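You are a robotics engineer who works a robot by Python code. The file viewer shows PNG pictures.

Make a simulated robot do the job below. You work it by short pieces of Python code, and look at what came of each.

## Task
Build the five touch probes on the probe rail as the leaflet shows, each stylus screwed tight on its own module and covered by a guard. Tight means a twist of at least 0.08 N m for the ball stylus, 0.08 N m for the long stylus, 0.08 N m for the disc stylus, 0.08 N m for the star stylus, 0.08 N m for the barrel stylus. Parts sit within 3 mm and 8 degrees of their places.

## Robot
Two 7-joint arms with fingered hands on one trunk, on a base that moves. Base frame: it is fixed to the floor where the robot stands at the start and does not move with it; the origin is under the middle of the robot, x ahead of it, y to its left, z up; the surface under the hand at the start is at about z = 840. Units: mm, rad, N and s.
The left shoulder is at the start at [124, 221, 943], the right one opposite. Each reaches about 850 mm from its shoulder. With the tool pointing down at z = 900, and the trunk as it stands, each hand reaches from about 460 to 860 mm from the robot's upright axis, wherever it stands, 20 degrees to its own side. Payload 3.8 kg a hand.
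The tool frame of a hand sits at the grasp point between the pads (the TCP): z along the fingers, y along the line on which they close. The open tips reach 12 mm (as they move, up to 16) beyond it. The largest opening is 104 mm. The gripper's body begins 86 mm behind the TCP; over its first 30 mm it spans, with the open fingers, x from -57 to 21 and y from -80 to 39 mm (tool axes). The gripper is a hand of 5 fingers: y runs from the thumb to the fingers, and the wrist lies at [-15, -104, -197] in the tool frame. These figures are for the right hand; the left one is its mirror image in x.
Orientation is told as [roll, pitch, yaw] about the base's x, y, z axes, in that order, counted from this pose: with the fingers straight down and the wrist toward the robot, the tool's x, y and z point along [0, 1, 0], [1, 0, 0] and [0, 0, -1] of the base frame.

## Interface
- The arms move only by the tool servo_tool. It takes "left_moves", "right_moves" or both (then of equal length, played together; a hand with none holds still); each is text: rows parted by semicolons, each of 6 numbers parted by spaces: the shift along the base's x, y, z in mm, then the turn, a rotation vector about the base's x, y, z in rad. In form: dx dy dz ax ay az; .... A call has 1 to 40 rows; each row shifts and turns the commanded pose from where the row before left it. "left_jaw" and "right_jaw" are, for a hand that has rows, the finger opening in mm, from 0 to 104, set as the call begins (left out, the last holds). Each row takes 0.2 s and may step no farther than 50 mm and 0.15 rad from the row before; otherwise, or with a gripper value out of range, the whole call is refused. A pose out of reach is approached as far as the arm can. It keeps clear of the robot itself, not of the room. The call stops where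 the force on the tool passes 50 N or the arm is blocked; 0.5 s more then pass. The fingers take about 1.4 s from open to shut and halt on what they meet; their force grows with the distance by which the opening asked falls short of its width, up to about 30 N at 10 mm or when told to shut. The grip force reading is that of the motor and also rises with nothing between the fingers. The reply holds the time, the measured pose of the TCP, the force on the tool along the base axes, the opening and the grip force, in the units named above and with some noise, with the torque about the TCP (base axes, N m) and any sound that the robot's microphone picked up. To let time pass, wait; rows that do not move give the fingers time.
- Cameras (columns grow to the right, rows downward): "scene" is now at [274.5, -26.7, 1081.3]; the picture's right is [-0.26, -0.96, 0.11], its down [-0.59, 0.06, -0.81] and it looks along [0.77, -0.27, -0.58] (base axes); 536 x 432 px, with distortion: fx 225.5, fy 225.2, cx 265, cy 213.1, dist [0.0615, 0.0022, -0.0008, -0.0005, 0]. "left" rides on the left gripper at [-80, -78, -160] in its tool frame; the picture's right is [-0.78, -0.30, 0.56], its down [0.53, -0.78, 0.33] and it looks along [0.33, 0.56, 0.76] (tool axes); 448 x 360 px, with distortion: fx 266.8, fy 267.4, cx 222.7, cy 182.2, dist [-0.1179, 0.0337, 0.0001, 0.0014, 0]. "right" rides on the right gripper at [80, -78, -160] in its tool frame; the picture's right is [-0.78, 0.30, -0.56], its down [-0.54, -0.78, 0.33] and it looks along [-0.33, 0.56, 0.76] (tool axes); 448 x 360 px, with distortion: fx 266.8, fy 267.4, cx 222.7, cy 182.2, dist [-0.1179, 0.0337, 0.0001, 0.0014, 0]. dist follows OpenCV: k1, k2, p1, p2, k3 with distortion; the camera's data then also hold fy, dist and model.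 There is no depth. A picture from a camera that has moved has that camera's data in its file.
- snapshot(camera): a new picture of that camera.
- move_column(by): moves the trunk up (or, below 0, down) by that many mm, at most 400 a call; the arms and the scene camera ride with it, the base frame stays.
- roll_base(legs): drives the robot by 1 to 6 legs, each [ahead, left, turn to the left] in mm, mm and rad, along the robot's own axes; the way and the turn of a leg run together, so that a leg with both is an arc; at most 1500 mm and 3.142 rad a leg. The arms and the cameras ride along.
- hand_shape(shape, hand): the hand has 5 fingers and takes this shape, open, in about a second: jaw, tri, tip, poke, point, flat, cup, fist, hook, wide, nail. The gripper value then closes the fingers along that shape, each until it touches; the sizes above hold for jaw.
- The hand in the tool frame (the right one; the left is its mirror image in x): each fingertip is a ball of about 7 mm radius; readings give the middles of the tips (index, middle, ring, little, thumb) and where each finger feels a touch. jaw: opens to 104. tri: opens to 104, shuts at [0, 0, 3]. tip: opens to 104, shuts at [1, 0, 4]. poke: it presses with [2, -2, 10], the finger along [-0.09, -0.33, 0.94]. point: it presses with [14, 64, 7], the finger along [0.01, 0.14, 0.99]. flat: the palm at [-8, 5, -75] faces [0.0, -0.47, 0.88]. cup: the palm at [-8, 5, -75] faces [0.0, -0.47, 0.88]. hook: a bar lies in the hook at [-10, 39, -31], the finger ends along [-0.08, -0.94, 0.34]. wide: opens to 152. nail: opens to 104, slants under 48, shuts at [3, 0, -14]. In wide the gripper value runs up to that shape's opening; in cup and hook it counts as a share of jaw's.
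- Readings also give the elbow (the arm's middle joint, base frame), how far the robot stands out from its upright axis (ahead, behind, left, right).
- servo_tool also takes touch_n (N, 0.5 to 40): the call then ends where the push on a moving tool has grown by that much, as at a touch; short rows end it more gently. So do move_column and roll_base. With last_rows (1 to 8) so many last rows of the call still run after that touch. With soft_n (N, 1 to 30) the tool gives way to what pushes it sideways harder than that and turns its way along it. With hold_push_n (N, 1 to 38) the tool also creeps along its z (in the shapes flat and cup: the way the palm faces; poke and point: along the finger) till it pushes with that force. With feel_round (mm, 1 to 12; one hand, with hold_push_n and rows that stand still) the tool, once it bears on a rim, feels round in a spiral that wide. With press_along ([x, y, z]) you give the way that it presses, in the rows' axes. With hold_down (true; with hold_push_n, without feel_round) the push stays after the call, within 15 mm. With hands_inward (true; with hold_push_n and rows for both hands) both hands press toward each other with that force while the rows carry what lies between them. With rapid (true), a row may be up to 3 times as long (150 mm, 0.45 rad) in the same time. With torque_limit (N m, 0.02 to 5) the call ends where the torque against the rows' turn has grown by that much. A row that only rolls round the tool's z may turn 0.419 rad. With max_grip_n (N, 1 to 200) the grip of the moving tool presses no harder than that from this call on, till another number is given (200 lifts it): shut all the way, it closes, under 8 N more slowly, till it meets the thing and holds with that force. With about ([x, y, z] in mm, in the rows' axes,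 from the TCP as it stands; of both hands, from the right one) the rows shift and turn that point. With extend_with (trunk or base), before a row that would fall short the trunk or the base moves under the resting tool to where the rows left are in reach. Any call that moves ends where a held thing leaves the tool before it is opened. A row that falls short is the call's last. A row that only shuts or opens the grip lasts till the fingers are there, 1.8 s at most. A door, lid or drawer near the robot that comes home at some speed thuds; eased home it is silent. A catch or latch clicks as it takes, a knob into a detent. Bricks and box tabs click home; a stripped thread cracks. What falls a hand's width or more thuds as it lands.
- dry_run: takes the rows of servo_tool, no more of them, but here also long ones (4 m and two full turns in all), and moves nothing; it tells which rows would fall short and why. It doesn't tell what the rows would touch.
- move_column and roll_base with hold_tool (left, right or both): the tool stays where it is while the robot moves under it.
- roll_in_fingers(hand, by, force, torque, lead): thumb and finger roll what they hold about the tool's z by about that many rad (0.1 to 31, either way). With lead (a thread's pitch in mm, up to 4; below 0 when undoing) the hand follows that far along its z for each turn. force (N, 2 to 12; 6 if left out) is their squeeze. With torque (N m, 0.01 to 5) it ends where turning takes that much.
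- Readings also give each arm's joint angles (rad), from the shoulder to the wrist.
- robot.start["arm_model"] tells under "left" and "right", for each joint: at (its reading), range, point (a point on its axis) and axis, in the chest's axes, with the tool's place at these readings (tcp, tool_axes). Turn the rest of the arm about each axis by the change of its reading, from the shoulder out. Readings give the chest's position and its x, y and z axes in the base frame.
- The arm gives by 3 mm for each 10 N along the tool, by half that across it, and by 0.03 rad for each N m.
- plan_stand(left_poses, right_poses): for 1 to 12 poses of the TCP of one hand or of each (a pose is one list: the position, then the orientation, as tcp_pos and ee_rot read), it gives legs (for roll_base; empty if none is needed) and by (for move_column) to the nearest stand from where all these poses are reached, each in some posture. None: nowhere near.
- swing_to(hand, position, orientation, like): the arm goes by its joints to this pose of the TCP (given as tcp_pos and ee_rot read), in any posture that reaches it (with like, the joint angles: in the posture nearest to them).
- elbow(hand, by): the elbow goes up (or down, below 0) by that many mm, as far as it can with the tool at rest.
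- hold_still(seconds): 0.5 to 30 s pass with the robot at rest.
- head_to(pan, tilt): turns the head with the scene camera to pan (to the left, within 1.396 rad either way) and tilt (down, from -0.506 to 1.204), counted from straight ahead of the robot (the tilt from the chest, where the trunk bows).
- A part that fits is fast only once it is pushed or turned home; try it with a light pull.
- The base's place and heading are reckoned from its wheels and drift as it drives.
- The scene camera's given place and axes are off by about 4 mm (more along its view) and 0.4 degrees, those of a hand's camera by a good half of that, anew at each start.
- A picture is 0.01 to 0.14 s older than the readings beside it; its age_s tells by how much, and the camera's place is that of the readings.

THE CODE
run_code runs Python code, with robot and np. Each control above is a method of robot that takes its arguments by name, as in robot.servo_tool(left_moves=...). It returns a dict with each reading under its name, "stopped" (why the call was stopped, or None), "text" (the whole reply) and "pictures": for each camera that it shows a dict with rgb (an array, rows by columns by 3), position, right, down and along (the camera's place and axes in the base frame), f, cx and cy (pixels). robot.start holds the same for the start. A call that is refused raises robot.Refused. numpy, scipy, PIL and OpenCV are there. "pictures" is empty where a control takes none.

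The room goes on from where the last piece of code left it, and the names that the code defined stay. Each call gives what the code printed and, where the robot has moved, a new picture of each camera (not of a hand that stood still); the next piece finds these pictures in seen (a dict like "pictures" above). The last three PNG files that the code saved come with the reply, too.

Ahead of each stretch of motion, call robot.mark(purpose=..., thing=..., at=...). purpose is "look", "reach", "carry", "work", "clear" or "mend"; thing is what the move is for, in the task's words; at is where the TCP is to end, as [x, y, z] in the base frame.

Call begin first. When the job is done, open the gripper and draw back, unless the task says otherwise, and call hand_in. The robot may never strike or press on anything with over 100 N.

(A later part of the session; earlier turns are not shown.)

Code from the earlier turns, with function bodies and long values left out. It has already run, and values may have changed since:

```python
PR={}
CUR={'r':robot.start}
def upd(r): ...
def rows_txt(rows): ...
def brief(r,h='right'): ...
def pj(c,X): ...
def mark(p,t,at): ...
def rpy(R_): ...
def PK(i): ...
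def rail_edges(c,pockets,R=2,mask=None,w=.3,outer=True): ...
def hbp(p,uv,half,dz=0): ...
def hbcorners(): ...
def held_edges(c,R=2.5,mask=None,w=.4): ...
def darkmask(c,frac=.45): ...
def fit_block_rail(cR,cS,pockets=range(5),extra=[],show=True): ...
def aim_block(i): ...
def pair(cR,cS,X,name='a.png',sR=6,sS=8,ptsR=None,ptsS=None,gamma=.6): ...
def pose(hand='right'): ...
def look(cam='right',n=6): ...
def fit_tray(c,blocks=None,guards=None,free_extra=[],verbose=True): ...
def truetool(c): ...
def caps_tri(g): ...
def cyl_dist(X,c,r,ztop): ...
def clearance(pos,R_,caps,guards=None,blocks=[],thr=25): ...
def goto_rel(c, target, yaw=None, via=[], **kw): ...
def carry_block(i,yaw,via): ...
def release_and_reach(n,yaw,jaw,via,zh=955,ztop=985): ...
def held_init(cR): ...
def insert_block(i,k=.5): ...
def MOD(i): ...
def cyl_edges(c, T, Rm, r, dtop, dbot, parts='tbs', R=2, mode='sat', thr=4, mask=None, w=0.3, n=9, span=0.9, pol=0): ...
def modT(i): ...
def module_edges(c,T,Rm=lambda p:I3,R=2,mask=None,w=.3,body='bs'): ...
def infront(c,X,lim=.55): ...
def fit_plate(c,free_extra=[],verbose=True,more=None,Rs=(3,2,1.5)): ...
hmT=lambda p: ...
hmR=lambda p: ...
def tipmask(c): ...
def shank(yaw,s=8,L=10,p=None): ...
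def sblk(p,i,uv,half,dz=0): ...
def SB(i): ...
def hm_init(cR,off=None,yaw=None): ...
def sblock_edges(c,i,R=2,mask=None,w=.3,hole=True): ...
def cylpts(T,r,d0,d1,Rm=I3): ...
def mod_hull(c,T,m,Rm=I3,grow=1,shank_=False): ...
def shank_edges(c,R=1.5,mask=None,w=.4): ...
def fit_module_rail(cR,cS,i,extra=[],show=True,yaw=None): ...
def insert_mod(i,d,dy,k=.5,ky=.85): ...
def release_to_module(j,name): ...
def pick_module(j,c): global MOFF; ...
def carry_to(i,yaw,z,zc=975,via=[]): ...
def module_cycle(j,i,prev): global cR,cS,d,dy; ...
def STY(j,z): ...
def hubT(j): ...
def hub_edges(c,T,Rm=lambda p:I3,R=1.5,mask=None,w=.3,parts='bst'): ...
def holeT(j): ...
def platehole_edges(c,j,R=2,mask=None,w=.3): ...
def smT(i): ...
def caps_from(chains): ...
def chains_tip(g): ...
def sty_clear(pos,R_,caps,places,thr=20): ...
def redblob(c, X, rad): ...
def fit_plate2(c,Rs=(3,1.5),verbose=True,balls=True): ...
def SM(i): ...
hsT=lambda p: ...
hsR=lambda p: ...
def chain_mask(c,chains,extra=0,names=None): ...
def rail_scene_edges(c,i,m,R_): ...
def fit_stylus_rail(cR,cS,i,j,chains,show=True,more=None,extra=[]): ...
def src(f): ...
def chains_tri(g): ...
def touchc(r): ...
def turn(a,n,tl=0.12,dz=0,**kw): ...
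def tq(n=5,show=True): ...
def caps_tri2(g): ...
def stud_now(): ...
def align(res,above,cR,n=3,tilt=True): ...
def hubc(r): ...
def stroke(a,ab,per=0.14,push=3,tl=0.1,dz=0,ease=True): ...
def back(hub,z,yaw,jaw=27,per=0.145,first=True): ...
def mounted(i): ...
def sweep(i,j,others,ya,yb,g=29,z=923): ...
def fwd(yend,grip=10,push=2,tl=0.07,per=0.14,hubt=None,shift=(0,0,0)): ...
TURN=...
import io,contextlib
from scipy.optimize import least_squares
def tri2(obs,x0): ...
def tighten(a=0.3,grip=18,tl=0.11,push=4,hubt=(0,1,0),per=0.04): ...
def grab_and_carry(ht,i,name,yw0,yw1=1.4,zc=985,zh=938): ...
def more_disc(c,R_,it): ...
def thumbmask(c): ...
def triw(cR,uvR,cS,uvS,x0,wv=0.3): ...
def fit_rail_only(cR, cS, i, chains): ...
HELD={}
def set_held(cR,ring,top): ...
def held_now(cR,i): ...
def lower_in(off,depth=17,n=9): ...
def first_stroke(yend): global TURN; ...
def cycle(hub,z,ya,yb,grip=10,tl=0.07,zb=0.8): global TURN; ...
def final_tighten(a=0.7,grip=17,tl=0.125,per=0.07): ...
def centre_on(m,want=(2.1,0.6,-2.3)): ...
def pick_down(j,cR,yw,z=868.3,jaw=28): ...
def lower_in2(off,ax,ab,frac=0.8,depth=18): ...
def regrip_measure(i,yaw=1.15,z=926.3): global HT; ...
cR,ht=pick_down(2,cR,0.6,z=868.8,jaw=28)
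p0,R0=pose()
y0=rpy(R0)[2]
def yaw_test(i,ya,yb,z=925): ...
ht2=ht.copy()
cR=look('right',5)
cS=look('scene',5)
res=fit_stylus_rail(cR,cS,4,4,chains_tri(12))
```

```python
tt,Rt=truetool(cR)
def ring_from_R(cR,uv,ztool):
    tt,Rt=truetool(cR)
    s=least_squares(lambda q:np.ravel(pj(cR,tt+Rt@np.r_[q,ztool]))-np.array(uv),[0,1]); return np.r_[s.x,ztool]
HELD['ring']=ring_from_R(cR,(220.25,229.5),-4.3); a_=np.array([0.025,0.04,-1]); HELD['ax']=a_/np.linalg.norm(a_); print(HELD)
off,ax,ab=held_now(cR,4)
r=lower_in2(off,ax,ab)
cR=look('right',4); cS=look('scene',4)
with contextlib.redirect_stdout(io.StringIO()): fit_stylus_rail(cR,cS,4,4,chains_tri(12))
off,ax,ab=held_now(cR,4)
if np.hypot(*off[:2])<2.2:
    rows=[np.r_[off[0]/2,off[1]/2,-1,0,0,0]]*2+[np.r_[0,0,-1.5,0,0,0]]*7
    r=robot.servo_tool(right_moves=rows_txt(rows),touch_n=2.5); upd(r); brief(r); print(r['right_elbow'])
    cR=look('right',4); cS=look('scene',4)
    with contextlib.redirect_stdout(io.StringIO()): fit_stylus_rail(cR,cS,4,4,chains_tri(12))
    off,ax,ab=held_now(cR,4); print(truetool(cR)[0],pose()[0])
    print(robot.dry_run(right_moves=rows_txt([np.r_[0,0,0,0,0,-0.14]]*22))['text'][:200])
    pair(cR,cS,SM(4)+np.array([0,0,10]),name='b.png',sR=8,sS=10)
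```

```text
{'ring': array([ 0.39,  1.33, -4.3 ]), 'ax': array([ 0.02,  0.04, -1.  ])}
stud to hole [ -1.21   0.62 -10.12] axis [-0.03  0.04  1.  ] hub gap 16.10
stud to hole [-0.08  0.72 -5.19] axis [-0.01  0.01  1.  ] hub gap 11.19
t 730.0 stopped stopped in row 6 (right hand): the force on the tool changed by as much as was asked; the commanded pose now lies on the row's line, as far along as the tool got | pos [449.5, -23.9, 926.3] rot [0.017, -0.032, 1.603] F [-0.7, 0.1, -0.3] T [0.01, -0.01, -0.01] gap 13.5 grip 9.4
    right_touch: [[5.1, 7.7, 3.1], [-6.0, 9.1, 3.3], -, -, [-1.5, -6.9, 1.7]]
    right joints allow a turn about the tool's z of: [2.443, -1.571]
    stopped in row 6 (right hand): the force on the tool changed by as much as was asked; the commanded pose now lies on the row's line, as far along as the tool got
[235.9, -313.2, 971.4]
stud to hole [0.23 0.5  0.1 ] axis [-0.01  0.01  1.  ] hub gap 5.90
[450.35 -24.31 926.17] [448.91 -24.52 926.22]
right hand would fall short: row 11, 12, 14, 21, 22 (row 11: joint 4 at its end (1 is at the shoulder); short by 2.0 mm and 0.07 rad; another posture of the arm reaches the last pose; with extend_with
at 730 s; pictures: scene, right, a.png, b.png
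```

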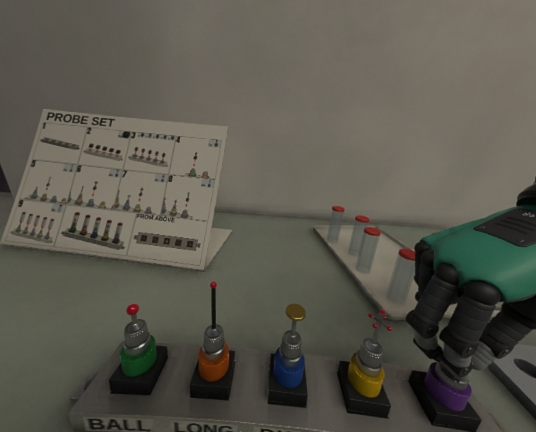

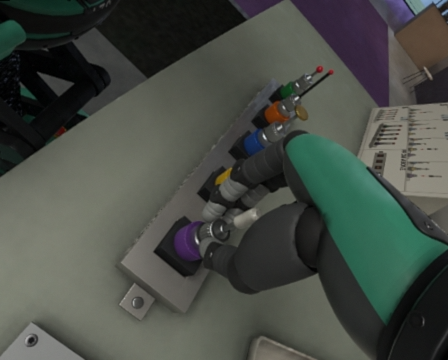

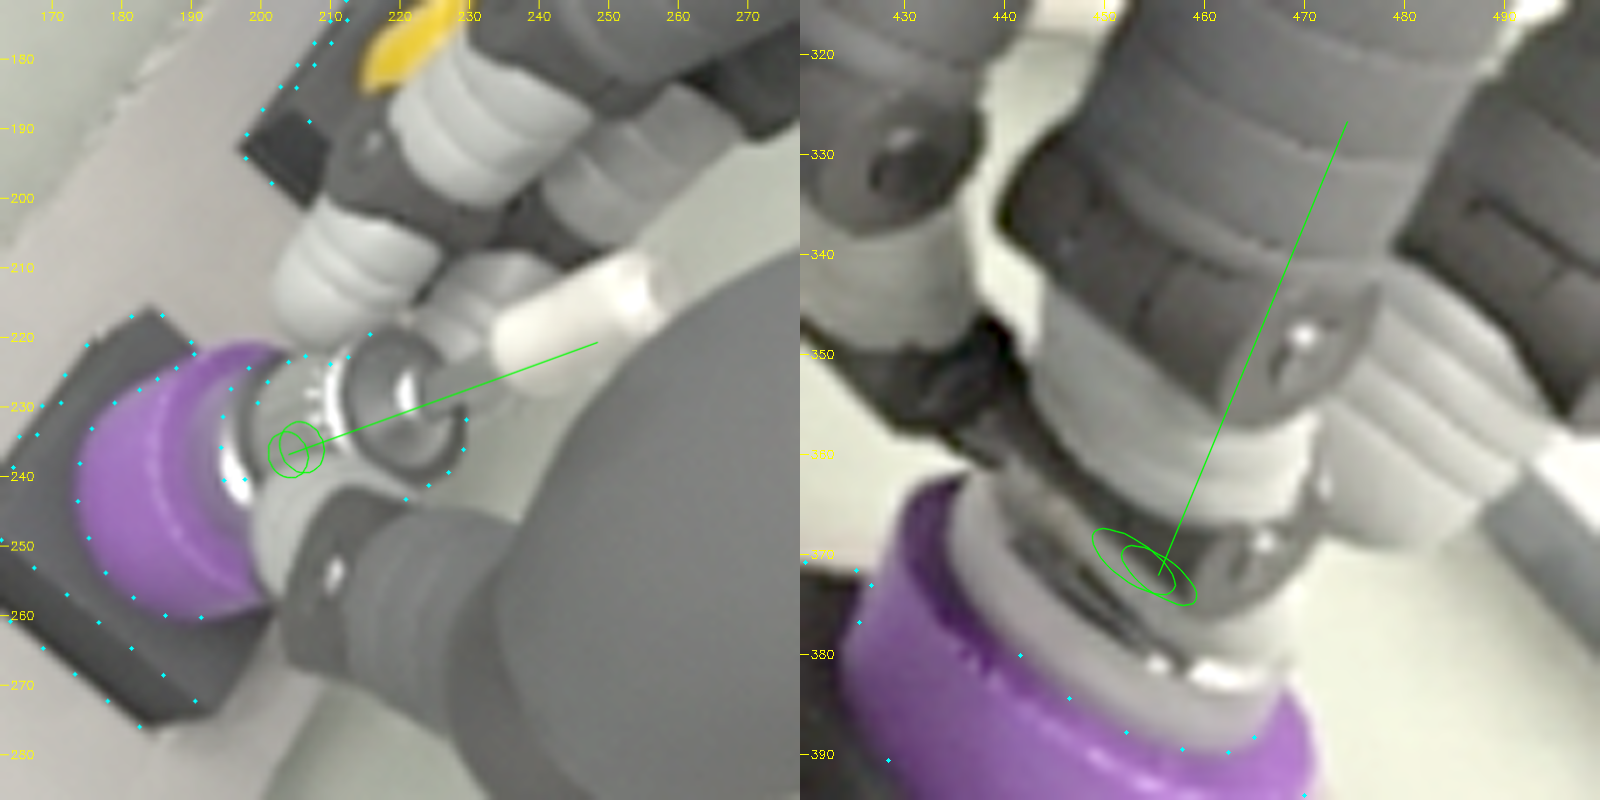

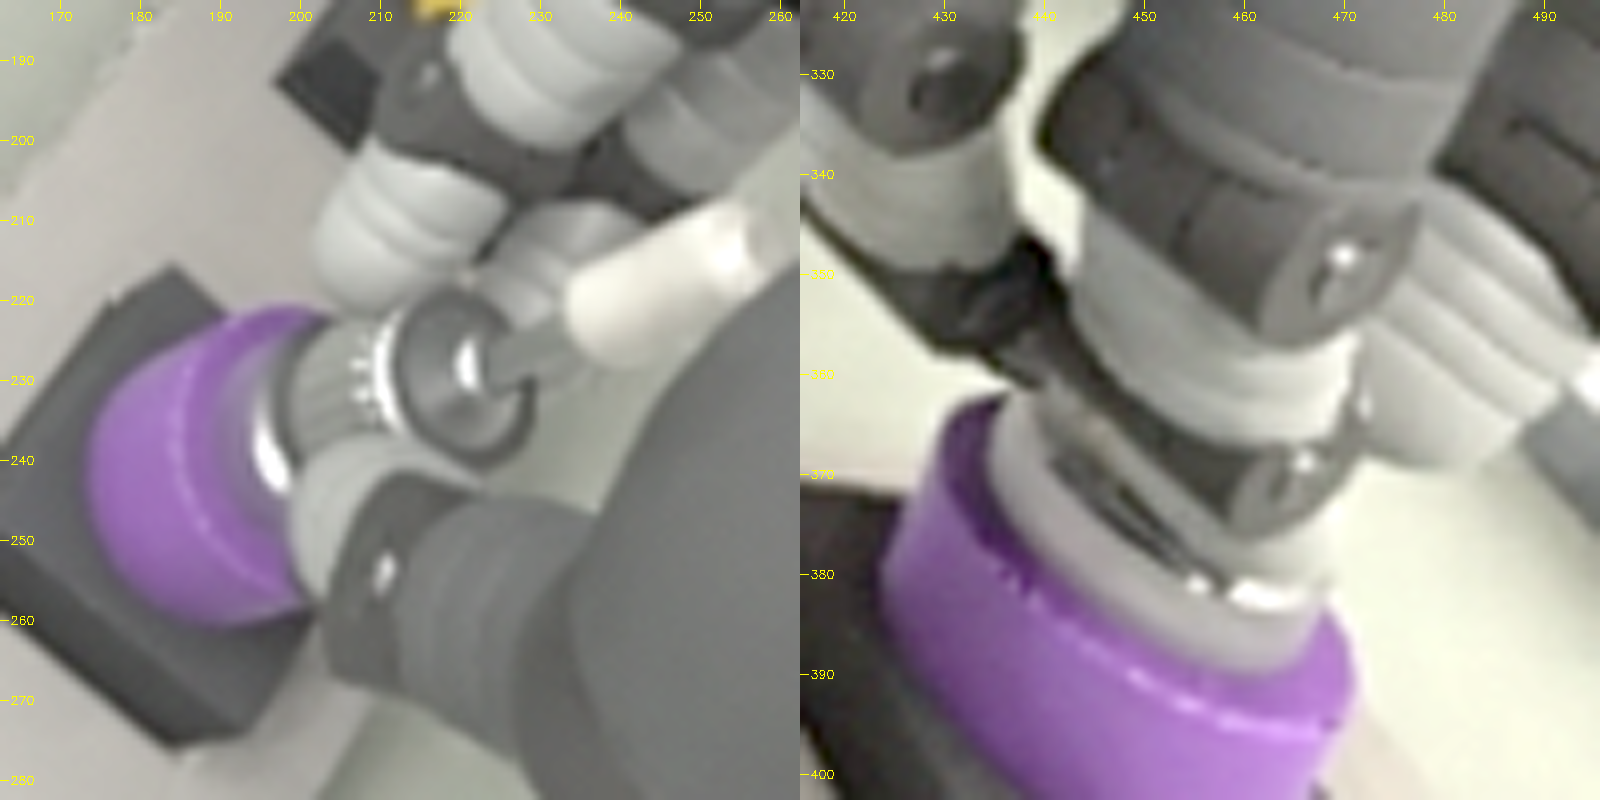

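```python
h=hubc(CUR['r'])[0]; p,R=pose(); HB=(p+R@h)[:2]; print(h,HB)
mark('work','barrel stylus',[450,-24,925])
r=first_stroke(0.27)
if r is not None:
    cR=look('right',3); cS=look('scene',3)
    pair(cR,cS,SM(4)+np.array([0,0,14]),sR=8,sS=9,name='b.png')
    r=robot.servo_tool(right_moves='0 0 0 0 0 0',right_jaw=21); upd(r); brief(r)
    cR=look('right',3); cS=look('scene',3)
    pair(cR,cS,SM(4)+np.array([0,0,14]),sR=8,sS=9)
```

```text
[-1.63  1.93  3.3 ] [450.42 -22.44]
t 732.8 None pos [448.8, -20.9, 927.3] rot [0.016, -0.033, 0.281] F [-0.2, -0.5, 1.0] T [-0.02, 0.08, 0.03] grip 9.3 gap 13.0 hub [-1.8  1.9] elb [195.3, -318.5, 968.6] []
TURN 1.3244148810190906 hub at [451.61 -21.2  923.73]
t 734.2 stopped None | pos [449.0, -21.1, 926.9] rot [0.014, -0.033, 0.28] F [0.9, -0.1, -0.3] T [-0.01, 0.04, -0.03] gap 22.6 grip 0.0
    right_mean force: [-0.18, -0.14, -0.01]
    right joints allow a turn about the tool's z of: [0.0, -2.967]
at 734 s; pictures: scene, right, b.png, a.png
```

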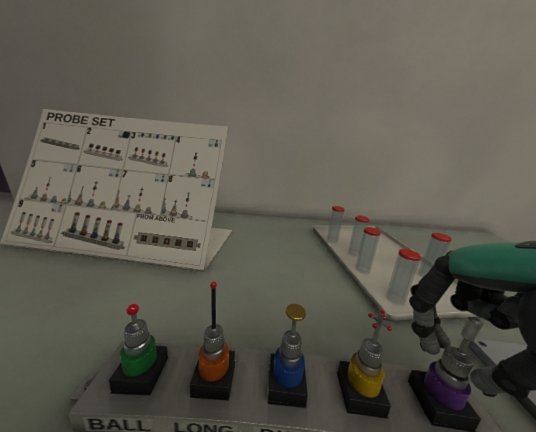

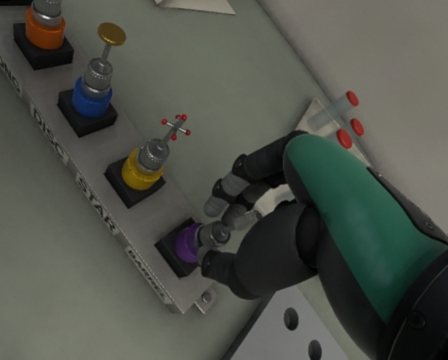

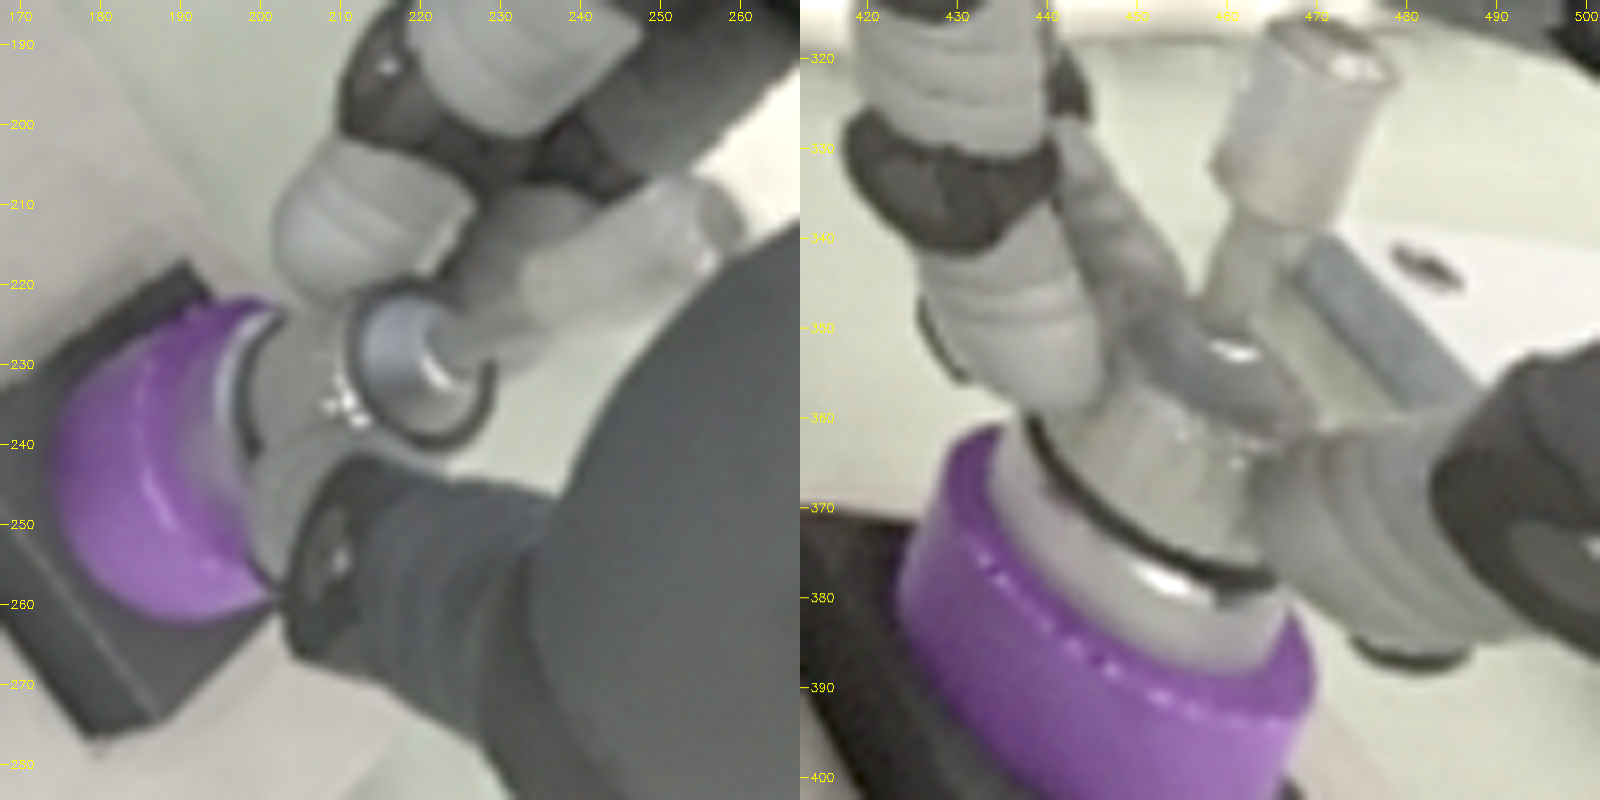

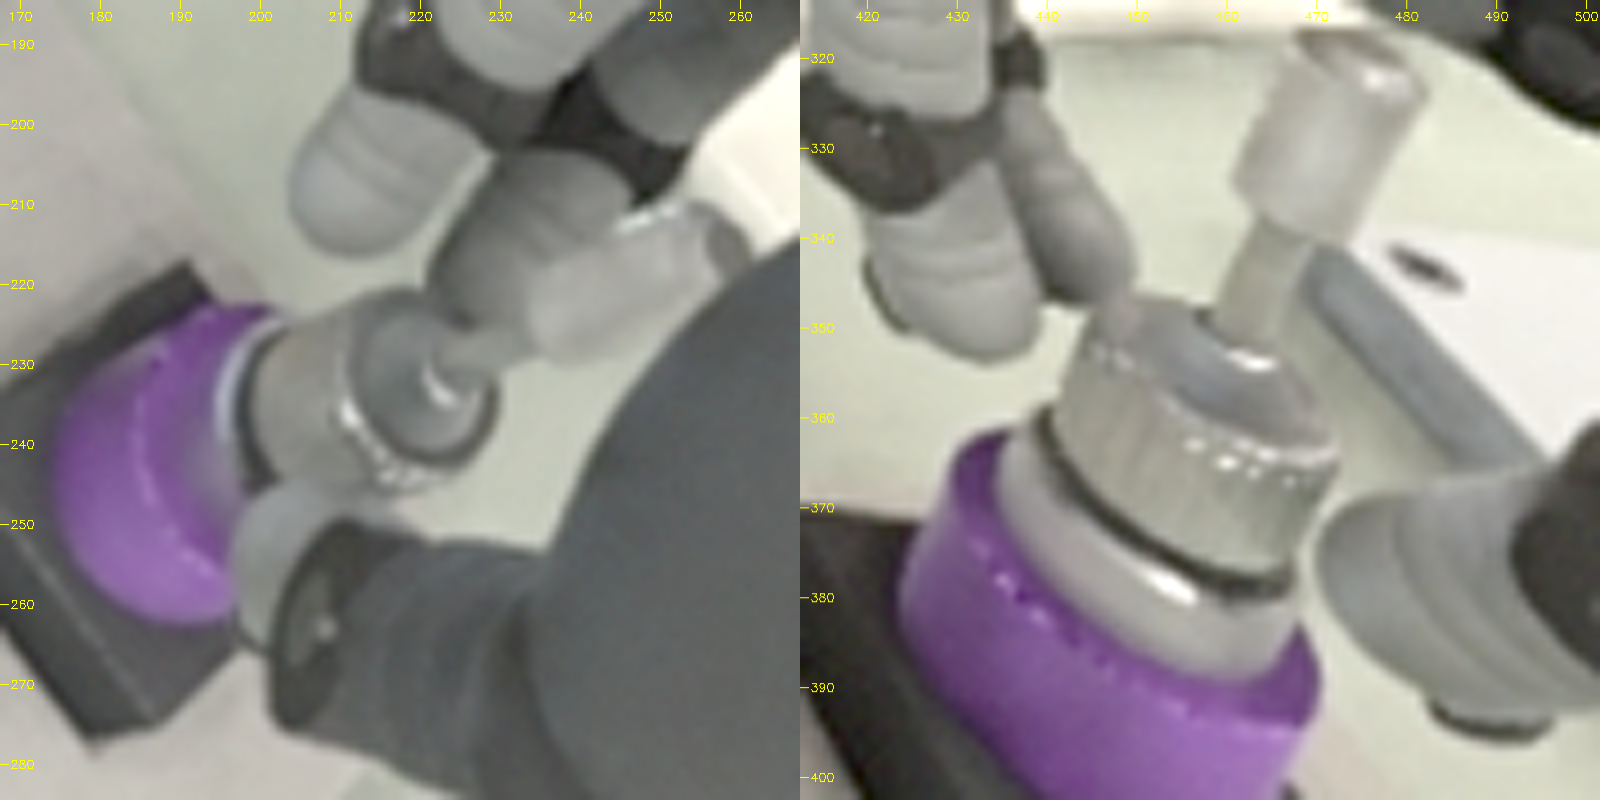

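```python
HT=np.array([-0.3,1.0,0]); HB=np.array([450.2,-23.6])
r=back(HB,926.3,1.85,first=False)
print(robot.dry_run(right_moves=rows_txt([np.r_[0,0,0,0,0,-0.14]]*22))['text'][:330])
print([l for l in r['text'].split('\n') if 'allow' in l or 'chest' in l or 'trunk' in l])
```

```text
back t 737.1 None pos [448.2, -25.0, 924.0] err [-1.6 -1.4 -1.9] rot [0.004, -0.004, 1.846] F [-1.2, 0.8, 0.1] gap 29.6 elb [263.1, -305.8, 972.6] q6 -1.658
right hand would fall short: row 14, 22 (row 14: joint 4 at its end (1 is at the shoulder); short by 2.0 mm and 0.14 rad; another posture of the arm reaches the last pose; with extend_with the robot looks for a place from which the rows are in reach)
right fingertips at the last pose, as now bent (base frame): [[463.0, -42.0, 92
["right joints allow a turn about the tool's z of: [1.745, -1.396]", 'trunk travel left (down, up): [-56.0, 400.0]', 'chest position: [132.9, 192.9, 964.0]', 'chest axes: [[0.9171, 0.0024, -0.3985], [-0.0026, 1.0, 0.0], [0.3985, 0.001, 0.9172]]']
at 737 s; pictures: scene, right
```

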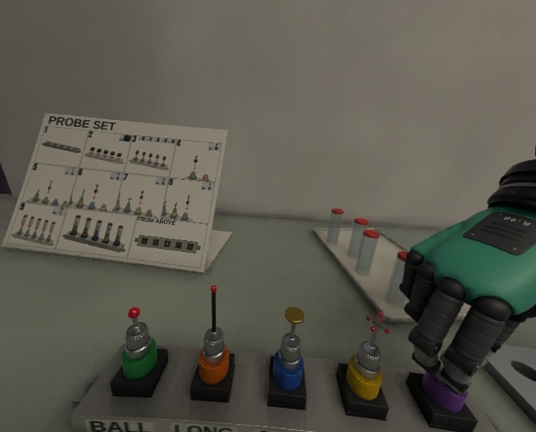

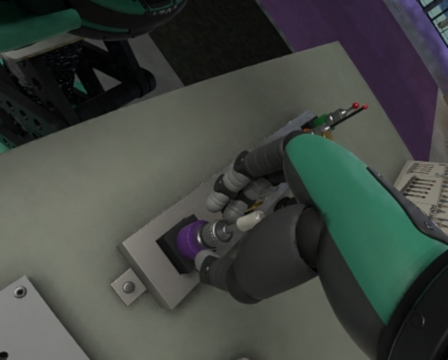

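```python
r=robot.move_column(by=-20,hold_tool='right'); upd(r); brief(r); print(r['right_elbow'],r['chest position'])
print(robot.dry_run(right_moves=rows_txt([np.r_[0,0,0,0,0,-0.14]]*22))['text'][:250])
cR=look('right',4); cS=look('scene',4)
with contextlib.redirect_stdout(io.StringIO()): fit_stylus_rail(cR,cS,4,4,chains_tri(28))
tt,Rt=truetool(cR); m=Rt.T@(SM(4)+[0,0,18.5]-tt); print('module axis in tool',m,pose()[0],tt,SM(4))
```

```text
t 738.2 stopped None | pos [449.7, -26.1, 925.5] rot [0.006, -0.004, 1.846] F [-0.6, 0.2, -0.3] T [-0.02, 0.01, 0.01] gap 29.6 grip 0.1
[275.8, -305.0, 956.6] [144.6, 192.6, 937.0]
right hand would fall short: row 19, 20, 21, 22 (row 19: joint 1, 6 at its end (1 is at the shoulder); short by 1.0 mm and 0.122 rad; another posture of the arm reaches the last pose; with extend_with the robot looks for a place from which the rows a
module axis in tool [-1.24  2.6  -2.15] [448.61 -25.72 926.15] [450.35 -25.89 926.32] [450.85 -23.06 909.97]
at 738 s; pictures: scene, left, a.png
```

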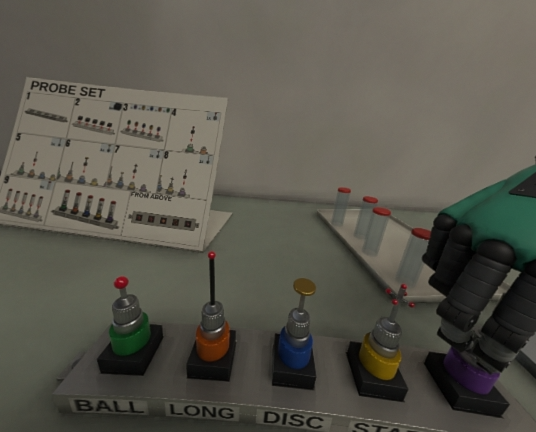

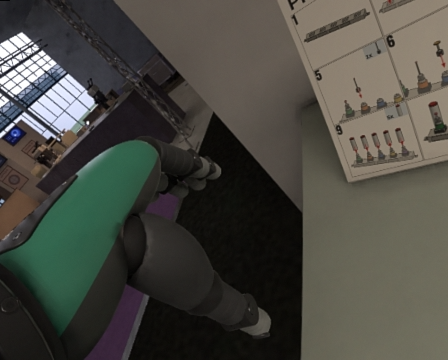

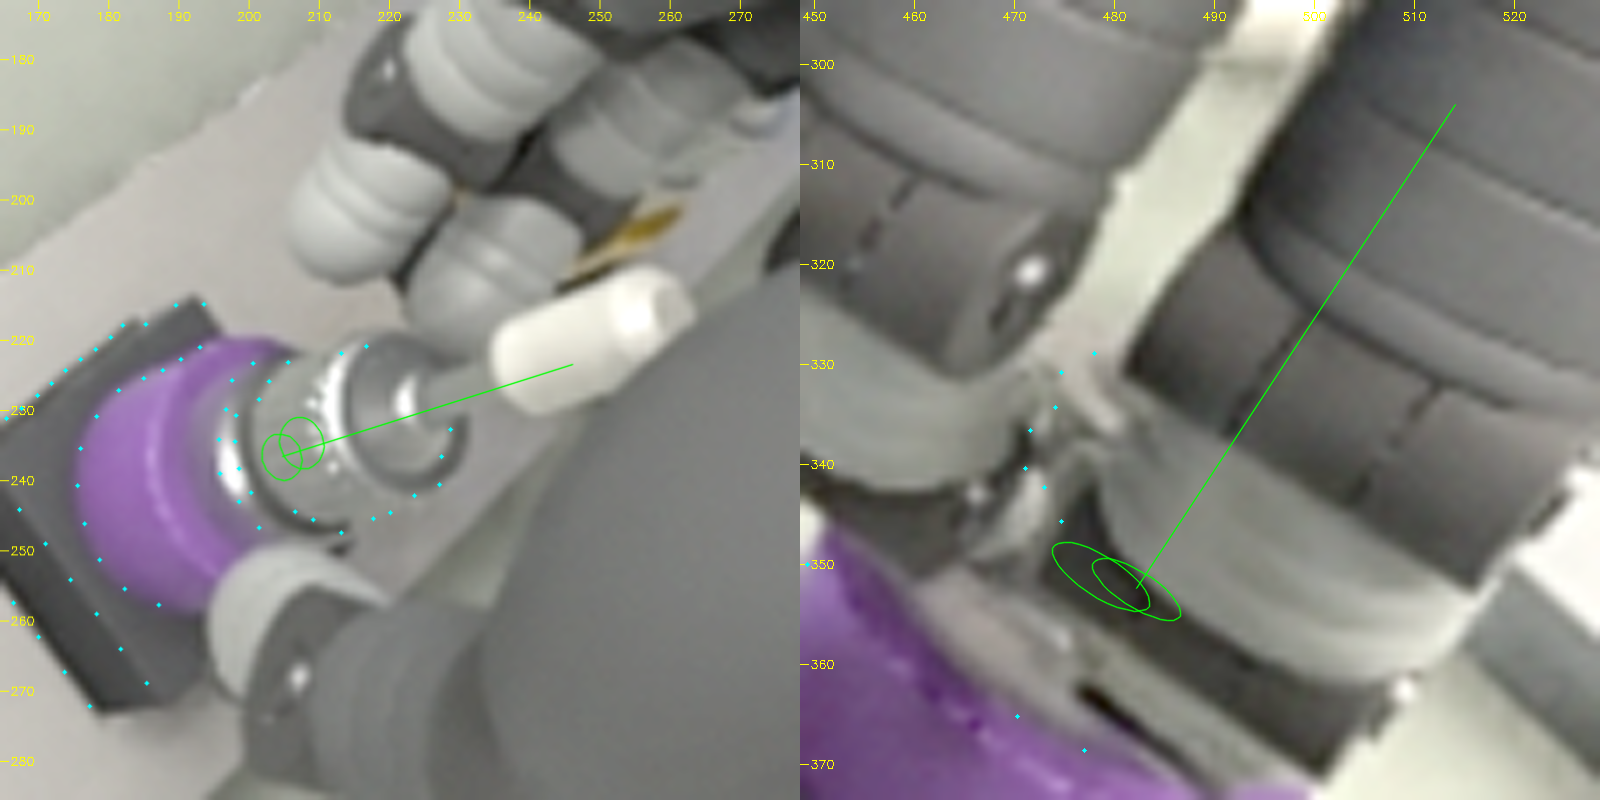

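```python
print(CUR['r']['left_tcp_pos'],CUR['r']['left_ft_force'])
p,R=pose()
r=fwd(-0.62,grip=10,tl=0.07,shift=R@np.array([-2.3,1.5,0.0]),hubt=np.array([-0.5,1.0,0])); TURN+=r['turned']; print(TURN)
HB=np.array([450.3,-23.3])
if not r['stopped'] and abs(hubc(r)[0][0])<3.6:
    s=cycle(HB,926.3-0.1*TURN,2.03,-0.62,zb=1.3); print(s)
cR=look('right',3); cS=look('scene',3)
pair(cR,cS,SM(4)+np.array([0,0,10]),sR=8,sS=8)
```

```text
[615.7, 703.1, 1066.5] [0.1, 0.2, 0.3]
fwd t 744.7 None pos [450.2, -22.5, 923.3] turned 2.47 F [0.8, -1.1, 0.6] T [0.0, 0.02, 0.02] grip 9.8 gap 8.9 hub [-1.2 -0.4] [449.8 -22.4 920.2] touch [[5.3, 5.1, 3.7], [-7.3, 7.6, 3.7], [0.2, -8.1, 3.2]] elb [288.3, -282.6, 1026.5] []
3.7894971605562153
  back t 750.2 None pos [451.2, -24.1, 927.2] err [-0.3  0.2  0.6] rot [-0.005, -0.006, 2.031] F [-0.8, -0.5, 0.6] gap 27.0 elb [290.3, -296.8, 964.1] q6 -1.759
fwd t 756.2 None pos [450.2, -22.8, 926.5] turned 2.66 F [-1.2, -2.2, 1.8] T [-0.01, 0.0, -0.01] grip 9.9 gap 9.1 hub [-0.   1.3] [450.8 -22.3 923.5] touch [[6.7, 8.4, 4.5], [-5.7, 8.3, 4.7], [0.1, -6.5, 2.8]] elb [284.9, -280.1, 1027.7] []
TURN 6.4
None
at 756 s; pictures: scene, right, a.png
```

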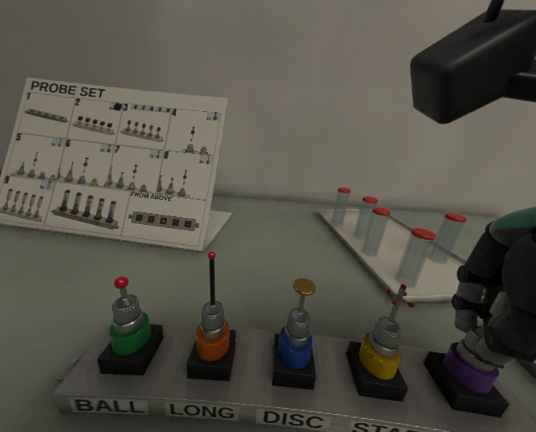

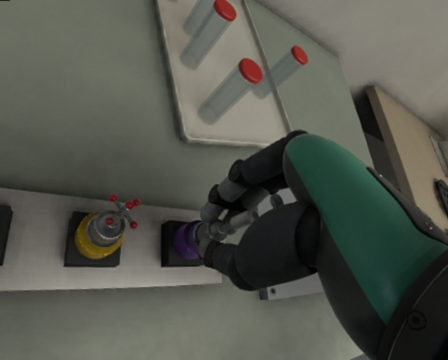

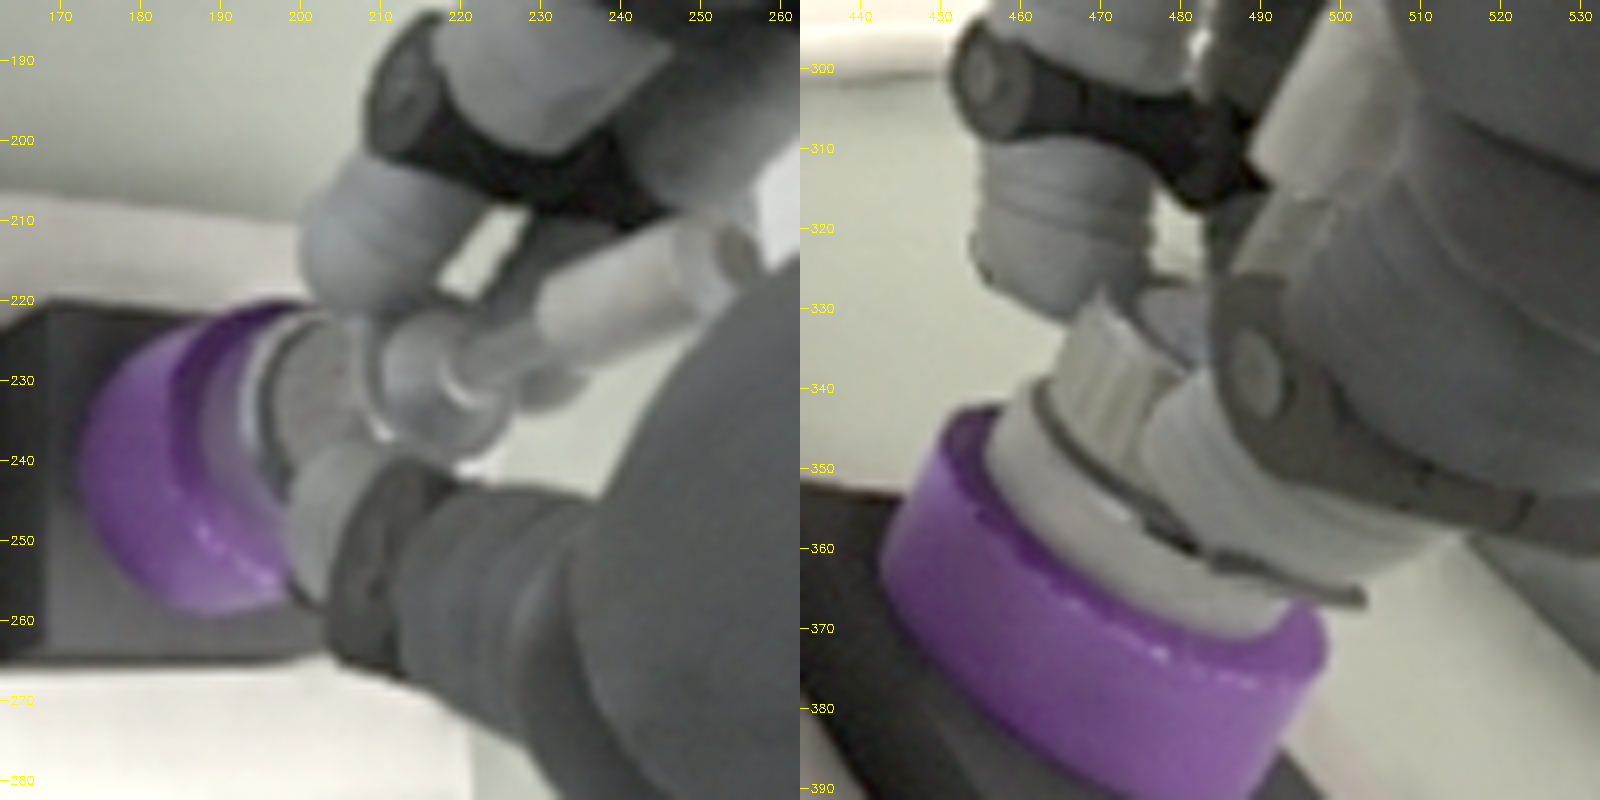

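```python
for k in range(6):
    s=cycle(HB,926.0-0.1*TURN,2.03,-0.62,zb=1.0)
    if s: print(s); break
cR=look('right',3); cS=look('scene',3)
pair(cR,cS,SM(4)+np.array([0,0,10]),sR=8,sS=8)
```

```text
back t 761.6 None pos [449.7, -23.3, 926.4] err [-0.8  1.1  0.4] rot [-0.001, 0.002, 2.038] F [0.2, 0.0, 0.0] gap 26.9 elb [291.3, -297.8, 966.3] q6 -1.761
fwd t 767.5 None pos [449.4, -20.4, 924.4] turned 2.66 F [1.3, 0.2, 1.1] T [0.02, -0.07, 0.03] grip 8.5 gap 8.2 hub [-1.4  0.7] [449.1 -22.4 921.5] touch [[4.4, 6.8, 3.7], [-6.7, 8.0, 3.1], [-0.3, -6.6, 3.0]] elb [286.8, -281.4, 1023.3] []
TURN 9.1
  back t 773.2 None pos [449.6, -24.6, 926.4] err [-0.7 -0.4  0.1] rot [-0.006, -0.006, 2.026] F [0.3, -0.5, 0.5] gap 26.5 elb [286.1, -298.0, 965.2] q6 -1.751
fwd t 779.1 None pos [450.1, -22.3, 924.3] turned 2.64 F [-1.5, 0.0, 0.5] T [-0.02, 0.04, 0.03] grip 8.6 gap 8.7 hub [0.9 1.4] [452.1 -22.7 921.7] touch [[6.3, 9.2, 3.6], [-4.3, 7.7, 4.9], [0.6, -6.9, 3.0]] elb [287.0, -283.1, 1028.2] []
TURN 11.7
  back t 784.6 None pos [449.8, -23.5, 923.5] err [-0.6  0.1 -1.8] rot [0.001, 0.007, 2.032] F [0.5, 0.0, -0.6] gap 27.2 elb [291.8, -295.7, 961.5] q6 -1.761
fwd t 790.8 None pos [450.4, -21.1, 921.9] turned 2.65 F [-0.6, -0.5, 1.7] T [0.0, 0.04, 0.02] grip 7.0 gap 8.6 hub [-0.4 -0.3] [450.2 -21.8 919.3] touch [[5.6, 7.0, 3.5], [-6.7, 8.0, 3.8], [-0.5, -7.6, 2.5]] elb [288.9, -279.9, 1024.0] []
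TURN 14.4
  back t 796.5 None pos [450.5, -24.1, 925.9] err [ 0.4 -0.2  0.8] rot [0.002, 0.003, 2.024] F [-0.7, 0.6, -0.4] gap 25.7 elb [290.1, -298.3, 965.7] q6 -1.763
fwd t 802.4 None pos [448.8, -21.2, 925.0] turned 2.64 F [-0.7, 1.0, 1.0] T [0.02, 0.02, 0.01] grip 10.2 gap 7.7 hub [-0.5  1.4] [451.1 -23.2 922.3] touch [[4.8, 7.4, 3.4], [-7.0, 7.8, 2.7], [-1.3, -6.6, 3.5]] elb [286.0, -281.1, 1025.1] []
TURN 17.0
  back t 808.0 None pos [450.6, -22.9, 924.3] err [-0.1  0.4 -1.4] rot [-0.002, -0.007, 2.033] F [-0.8, -0.5, -0.7] gap 26.1 elb [285.0, -297.2, 966.8] q6 -1.747
fwd t 814.0 stopped in row 19 (right hand): the torque grew by the amount asked; the commanded pose is now the measured one pos [450.0, -21.5, 921.5] turned 2.35 F [0.2, 0.3, 0.5] T [-0.04, -0.02, 0.09] grip 9.6 gap 7.5 hub [-1.3  0.8] [450.5 -23.  919.2] touch [[5.8, 6.4, 4.2], [-6.0, 9.0, 4.3], [-0.7, -6.8, 3.2]] elb [281.6, -296.1, 985.2] []
TURN 19.4
stopped in row 19 (right hand): the torque grew by the amount asked; the commanded pose is now the measured one
at 814 s; pictures: scene, right, a.png
```

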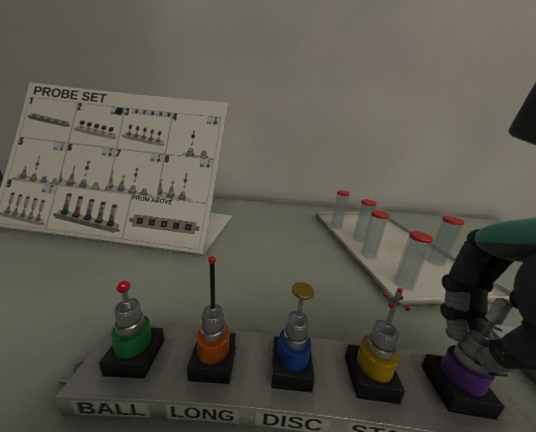

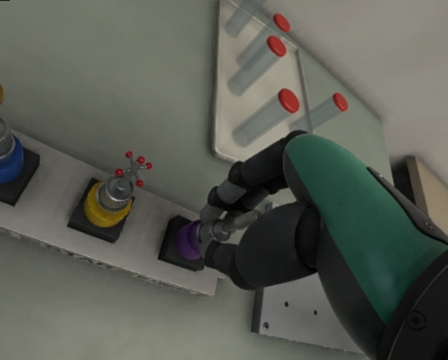

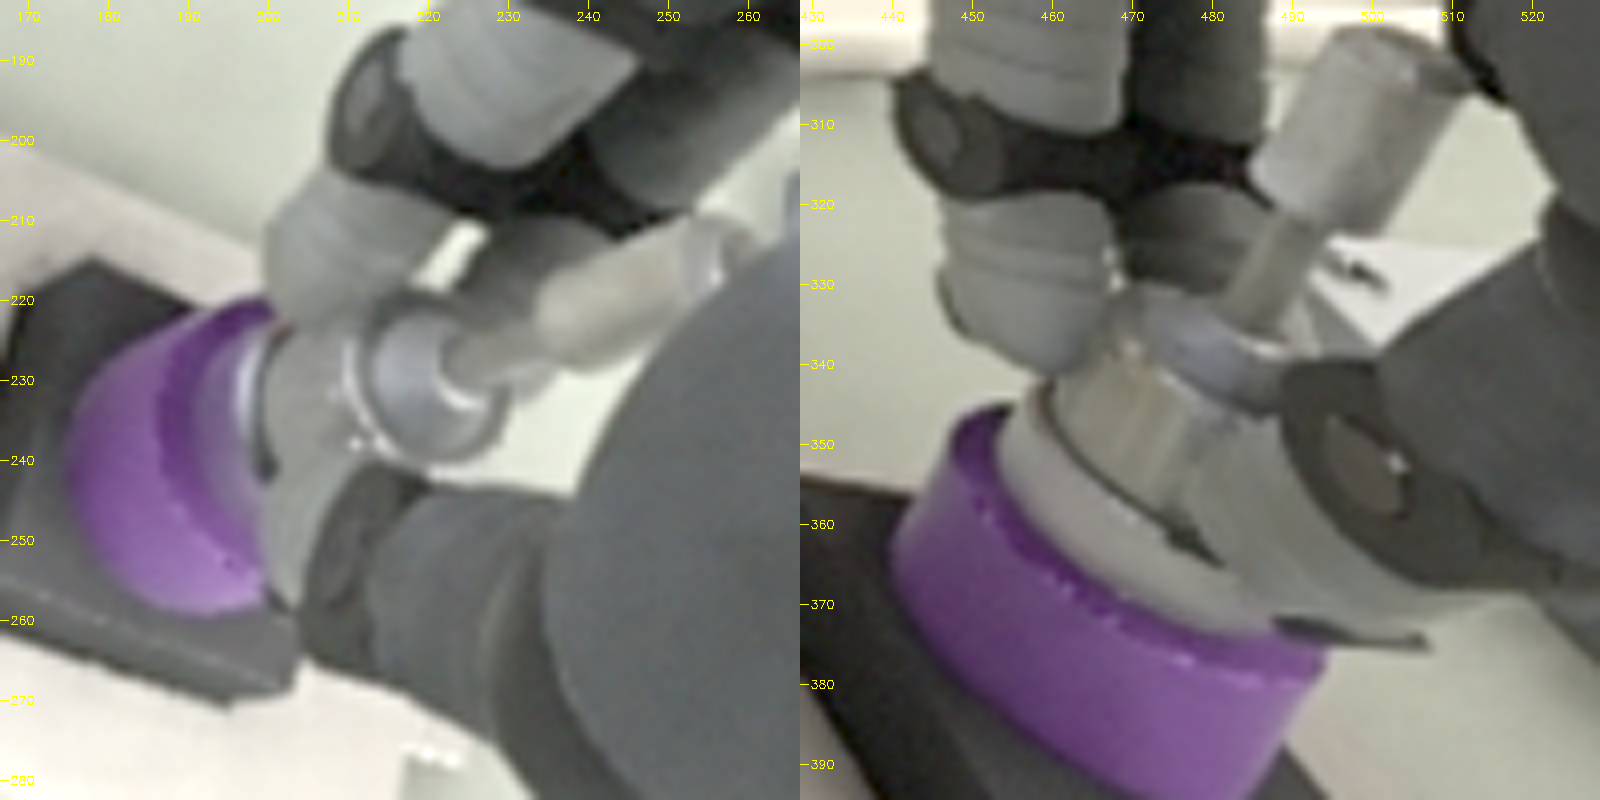

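```python
SOFF=np.array([0,0,-2.0])
m=regrip_measure(4,yaw=0.85,z=926.0)
```

```text
back t 817.6 None pos [449.5, -24.3, 927.0] err [-0.4 -0.3  0.9] rot [-0.003, -0.001, 0.849] F [-0.5, 0.4, -0.7] gap 25.1 elb [206.0, -321.5, 944.5] q6 -1.454
module axis in tool [1.38 1.35 0.32] [449.89 -24.66 926.92] [450.59 -24.88 926.91] [450.45 -22.95 910.08]
every row is in reach
right fingertips a
at 818 s; pictures: scene, right, a.png
```

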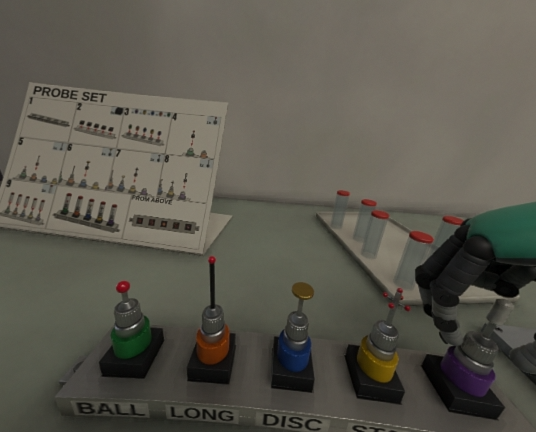

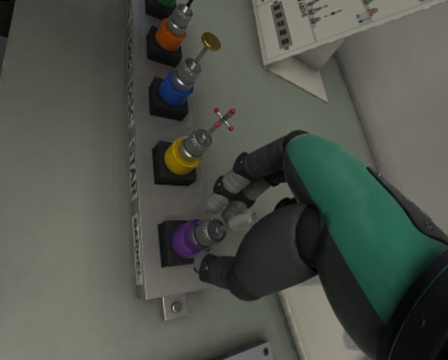

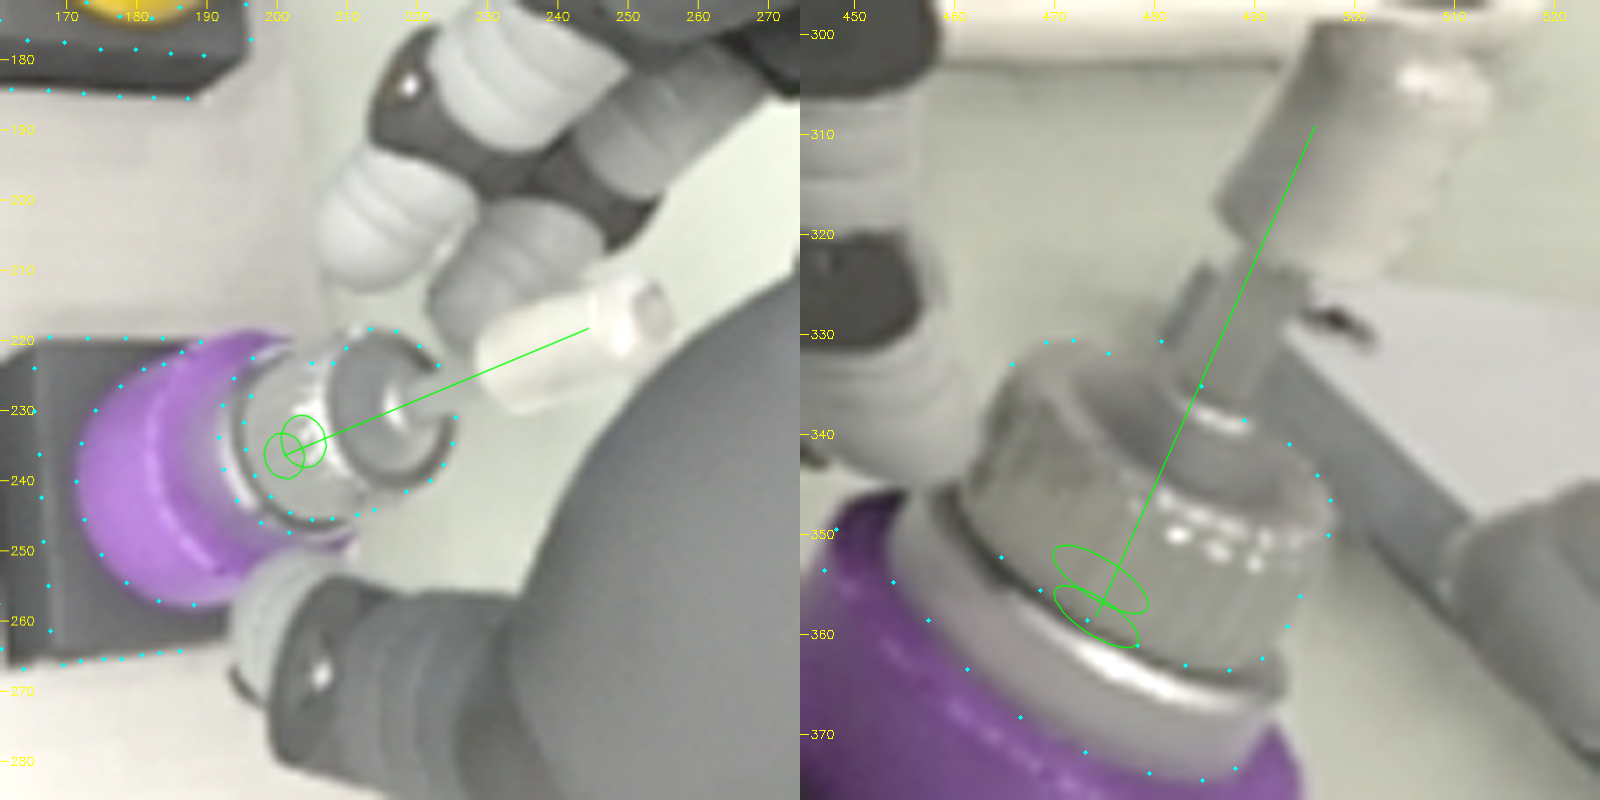

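```python
centre_on(m,want=(2.1,0.6,-2.0))
r=final_tighten(a=0.7)
cR=look('right',3); cS=look('scene',3)
pair(cR,cS,SM(4)+np.array([0,0,10]))
```

```text
closed: hub [0.5 2.5] touch [[5.9, 10.3, 2.8], [-5.1, 9.0, 2.2], [-0.7, -4.6, 2.0]] grip 13.1 T [0.0, 0.03, -0.01]
tighten stopped in row 8 (right hand): the torque grew by the amount asked; the commanded pose is now the measured one turned 0.51 T [0.02, -0.02, 0.11] F [-0.9, -0.3, 1.0] grip 17.1 hub [-0.5  3.2] touch [[6.0, 10.3, 2.8], [-5.6, 9.7, 3.2], [-1.0, -5.1, 2.4]] [] t 822.0 823.8
at 824 s; pictures: scene, right, a.png
```

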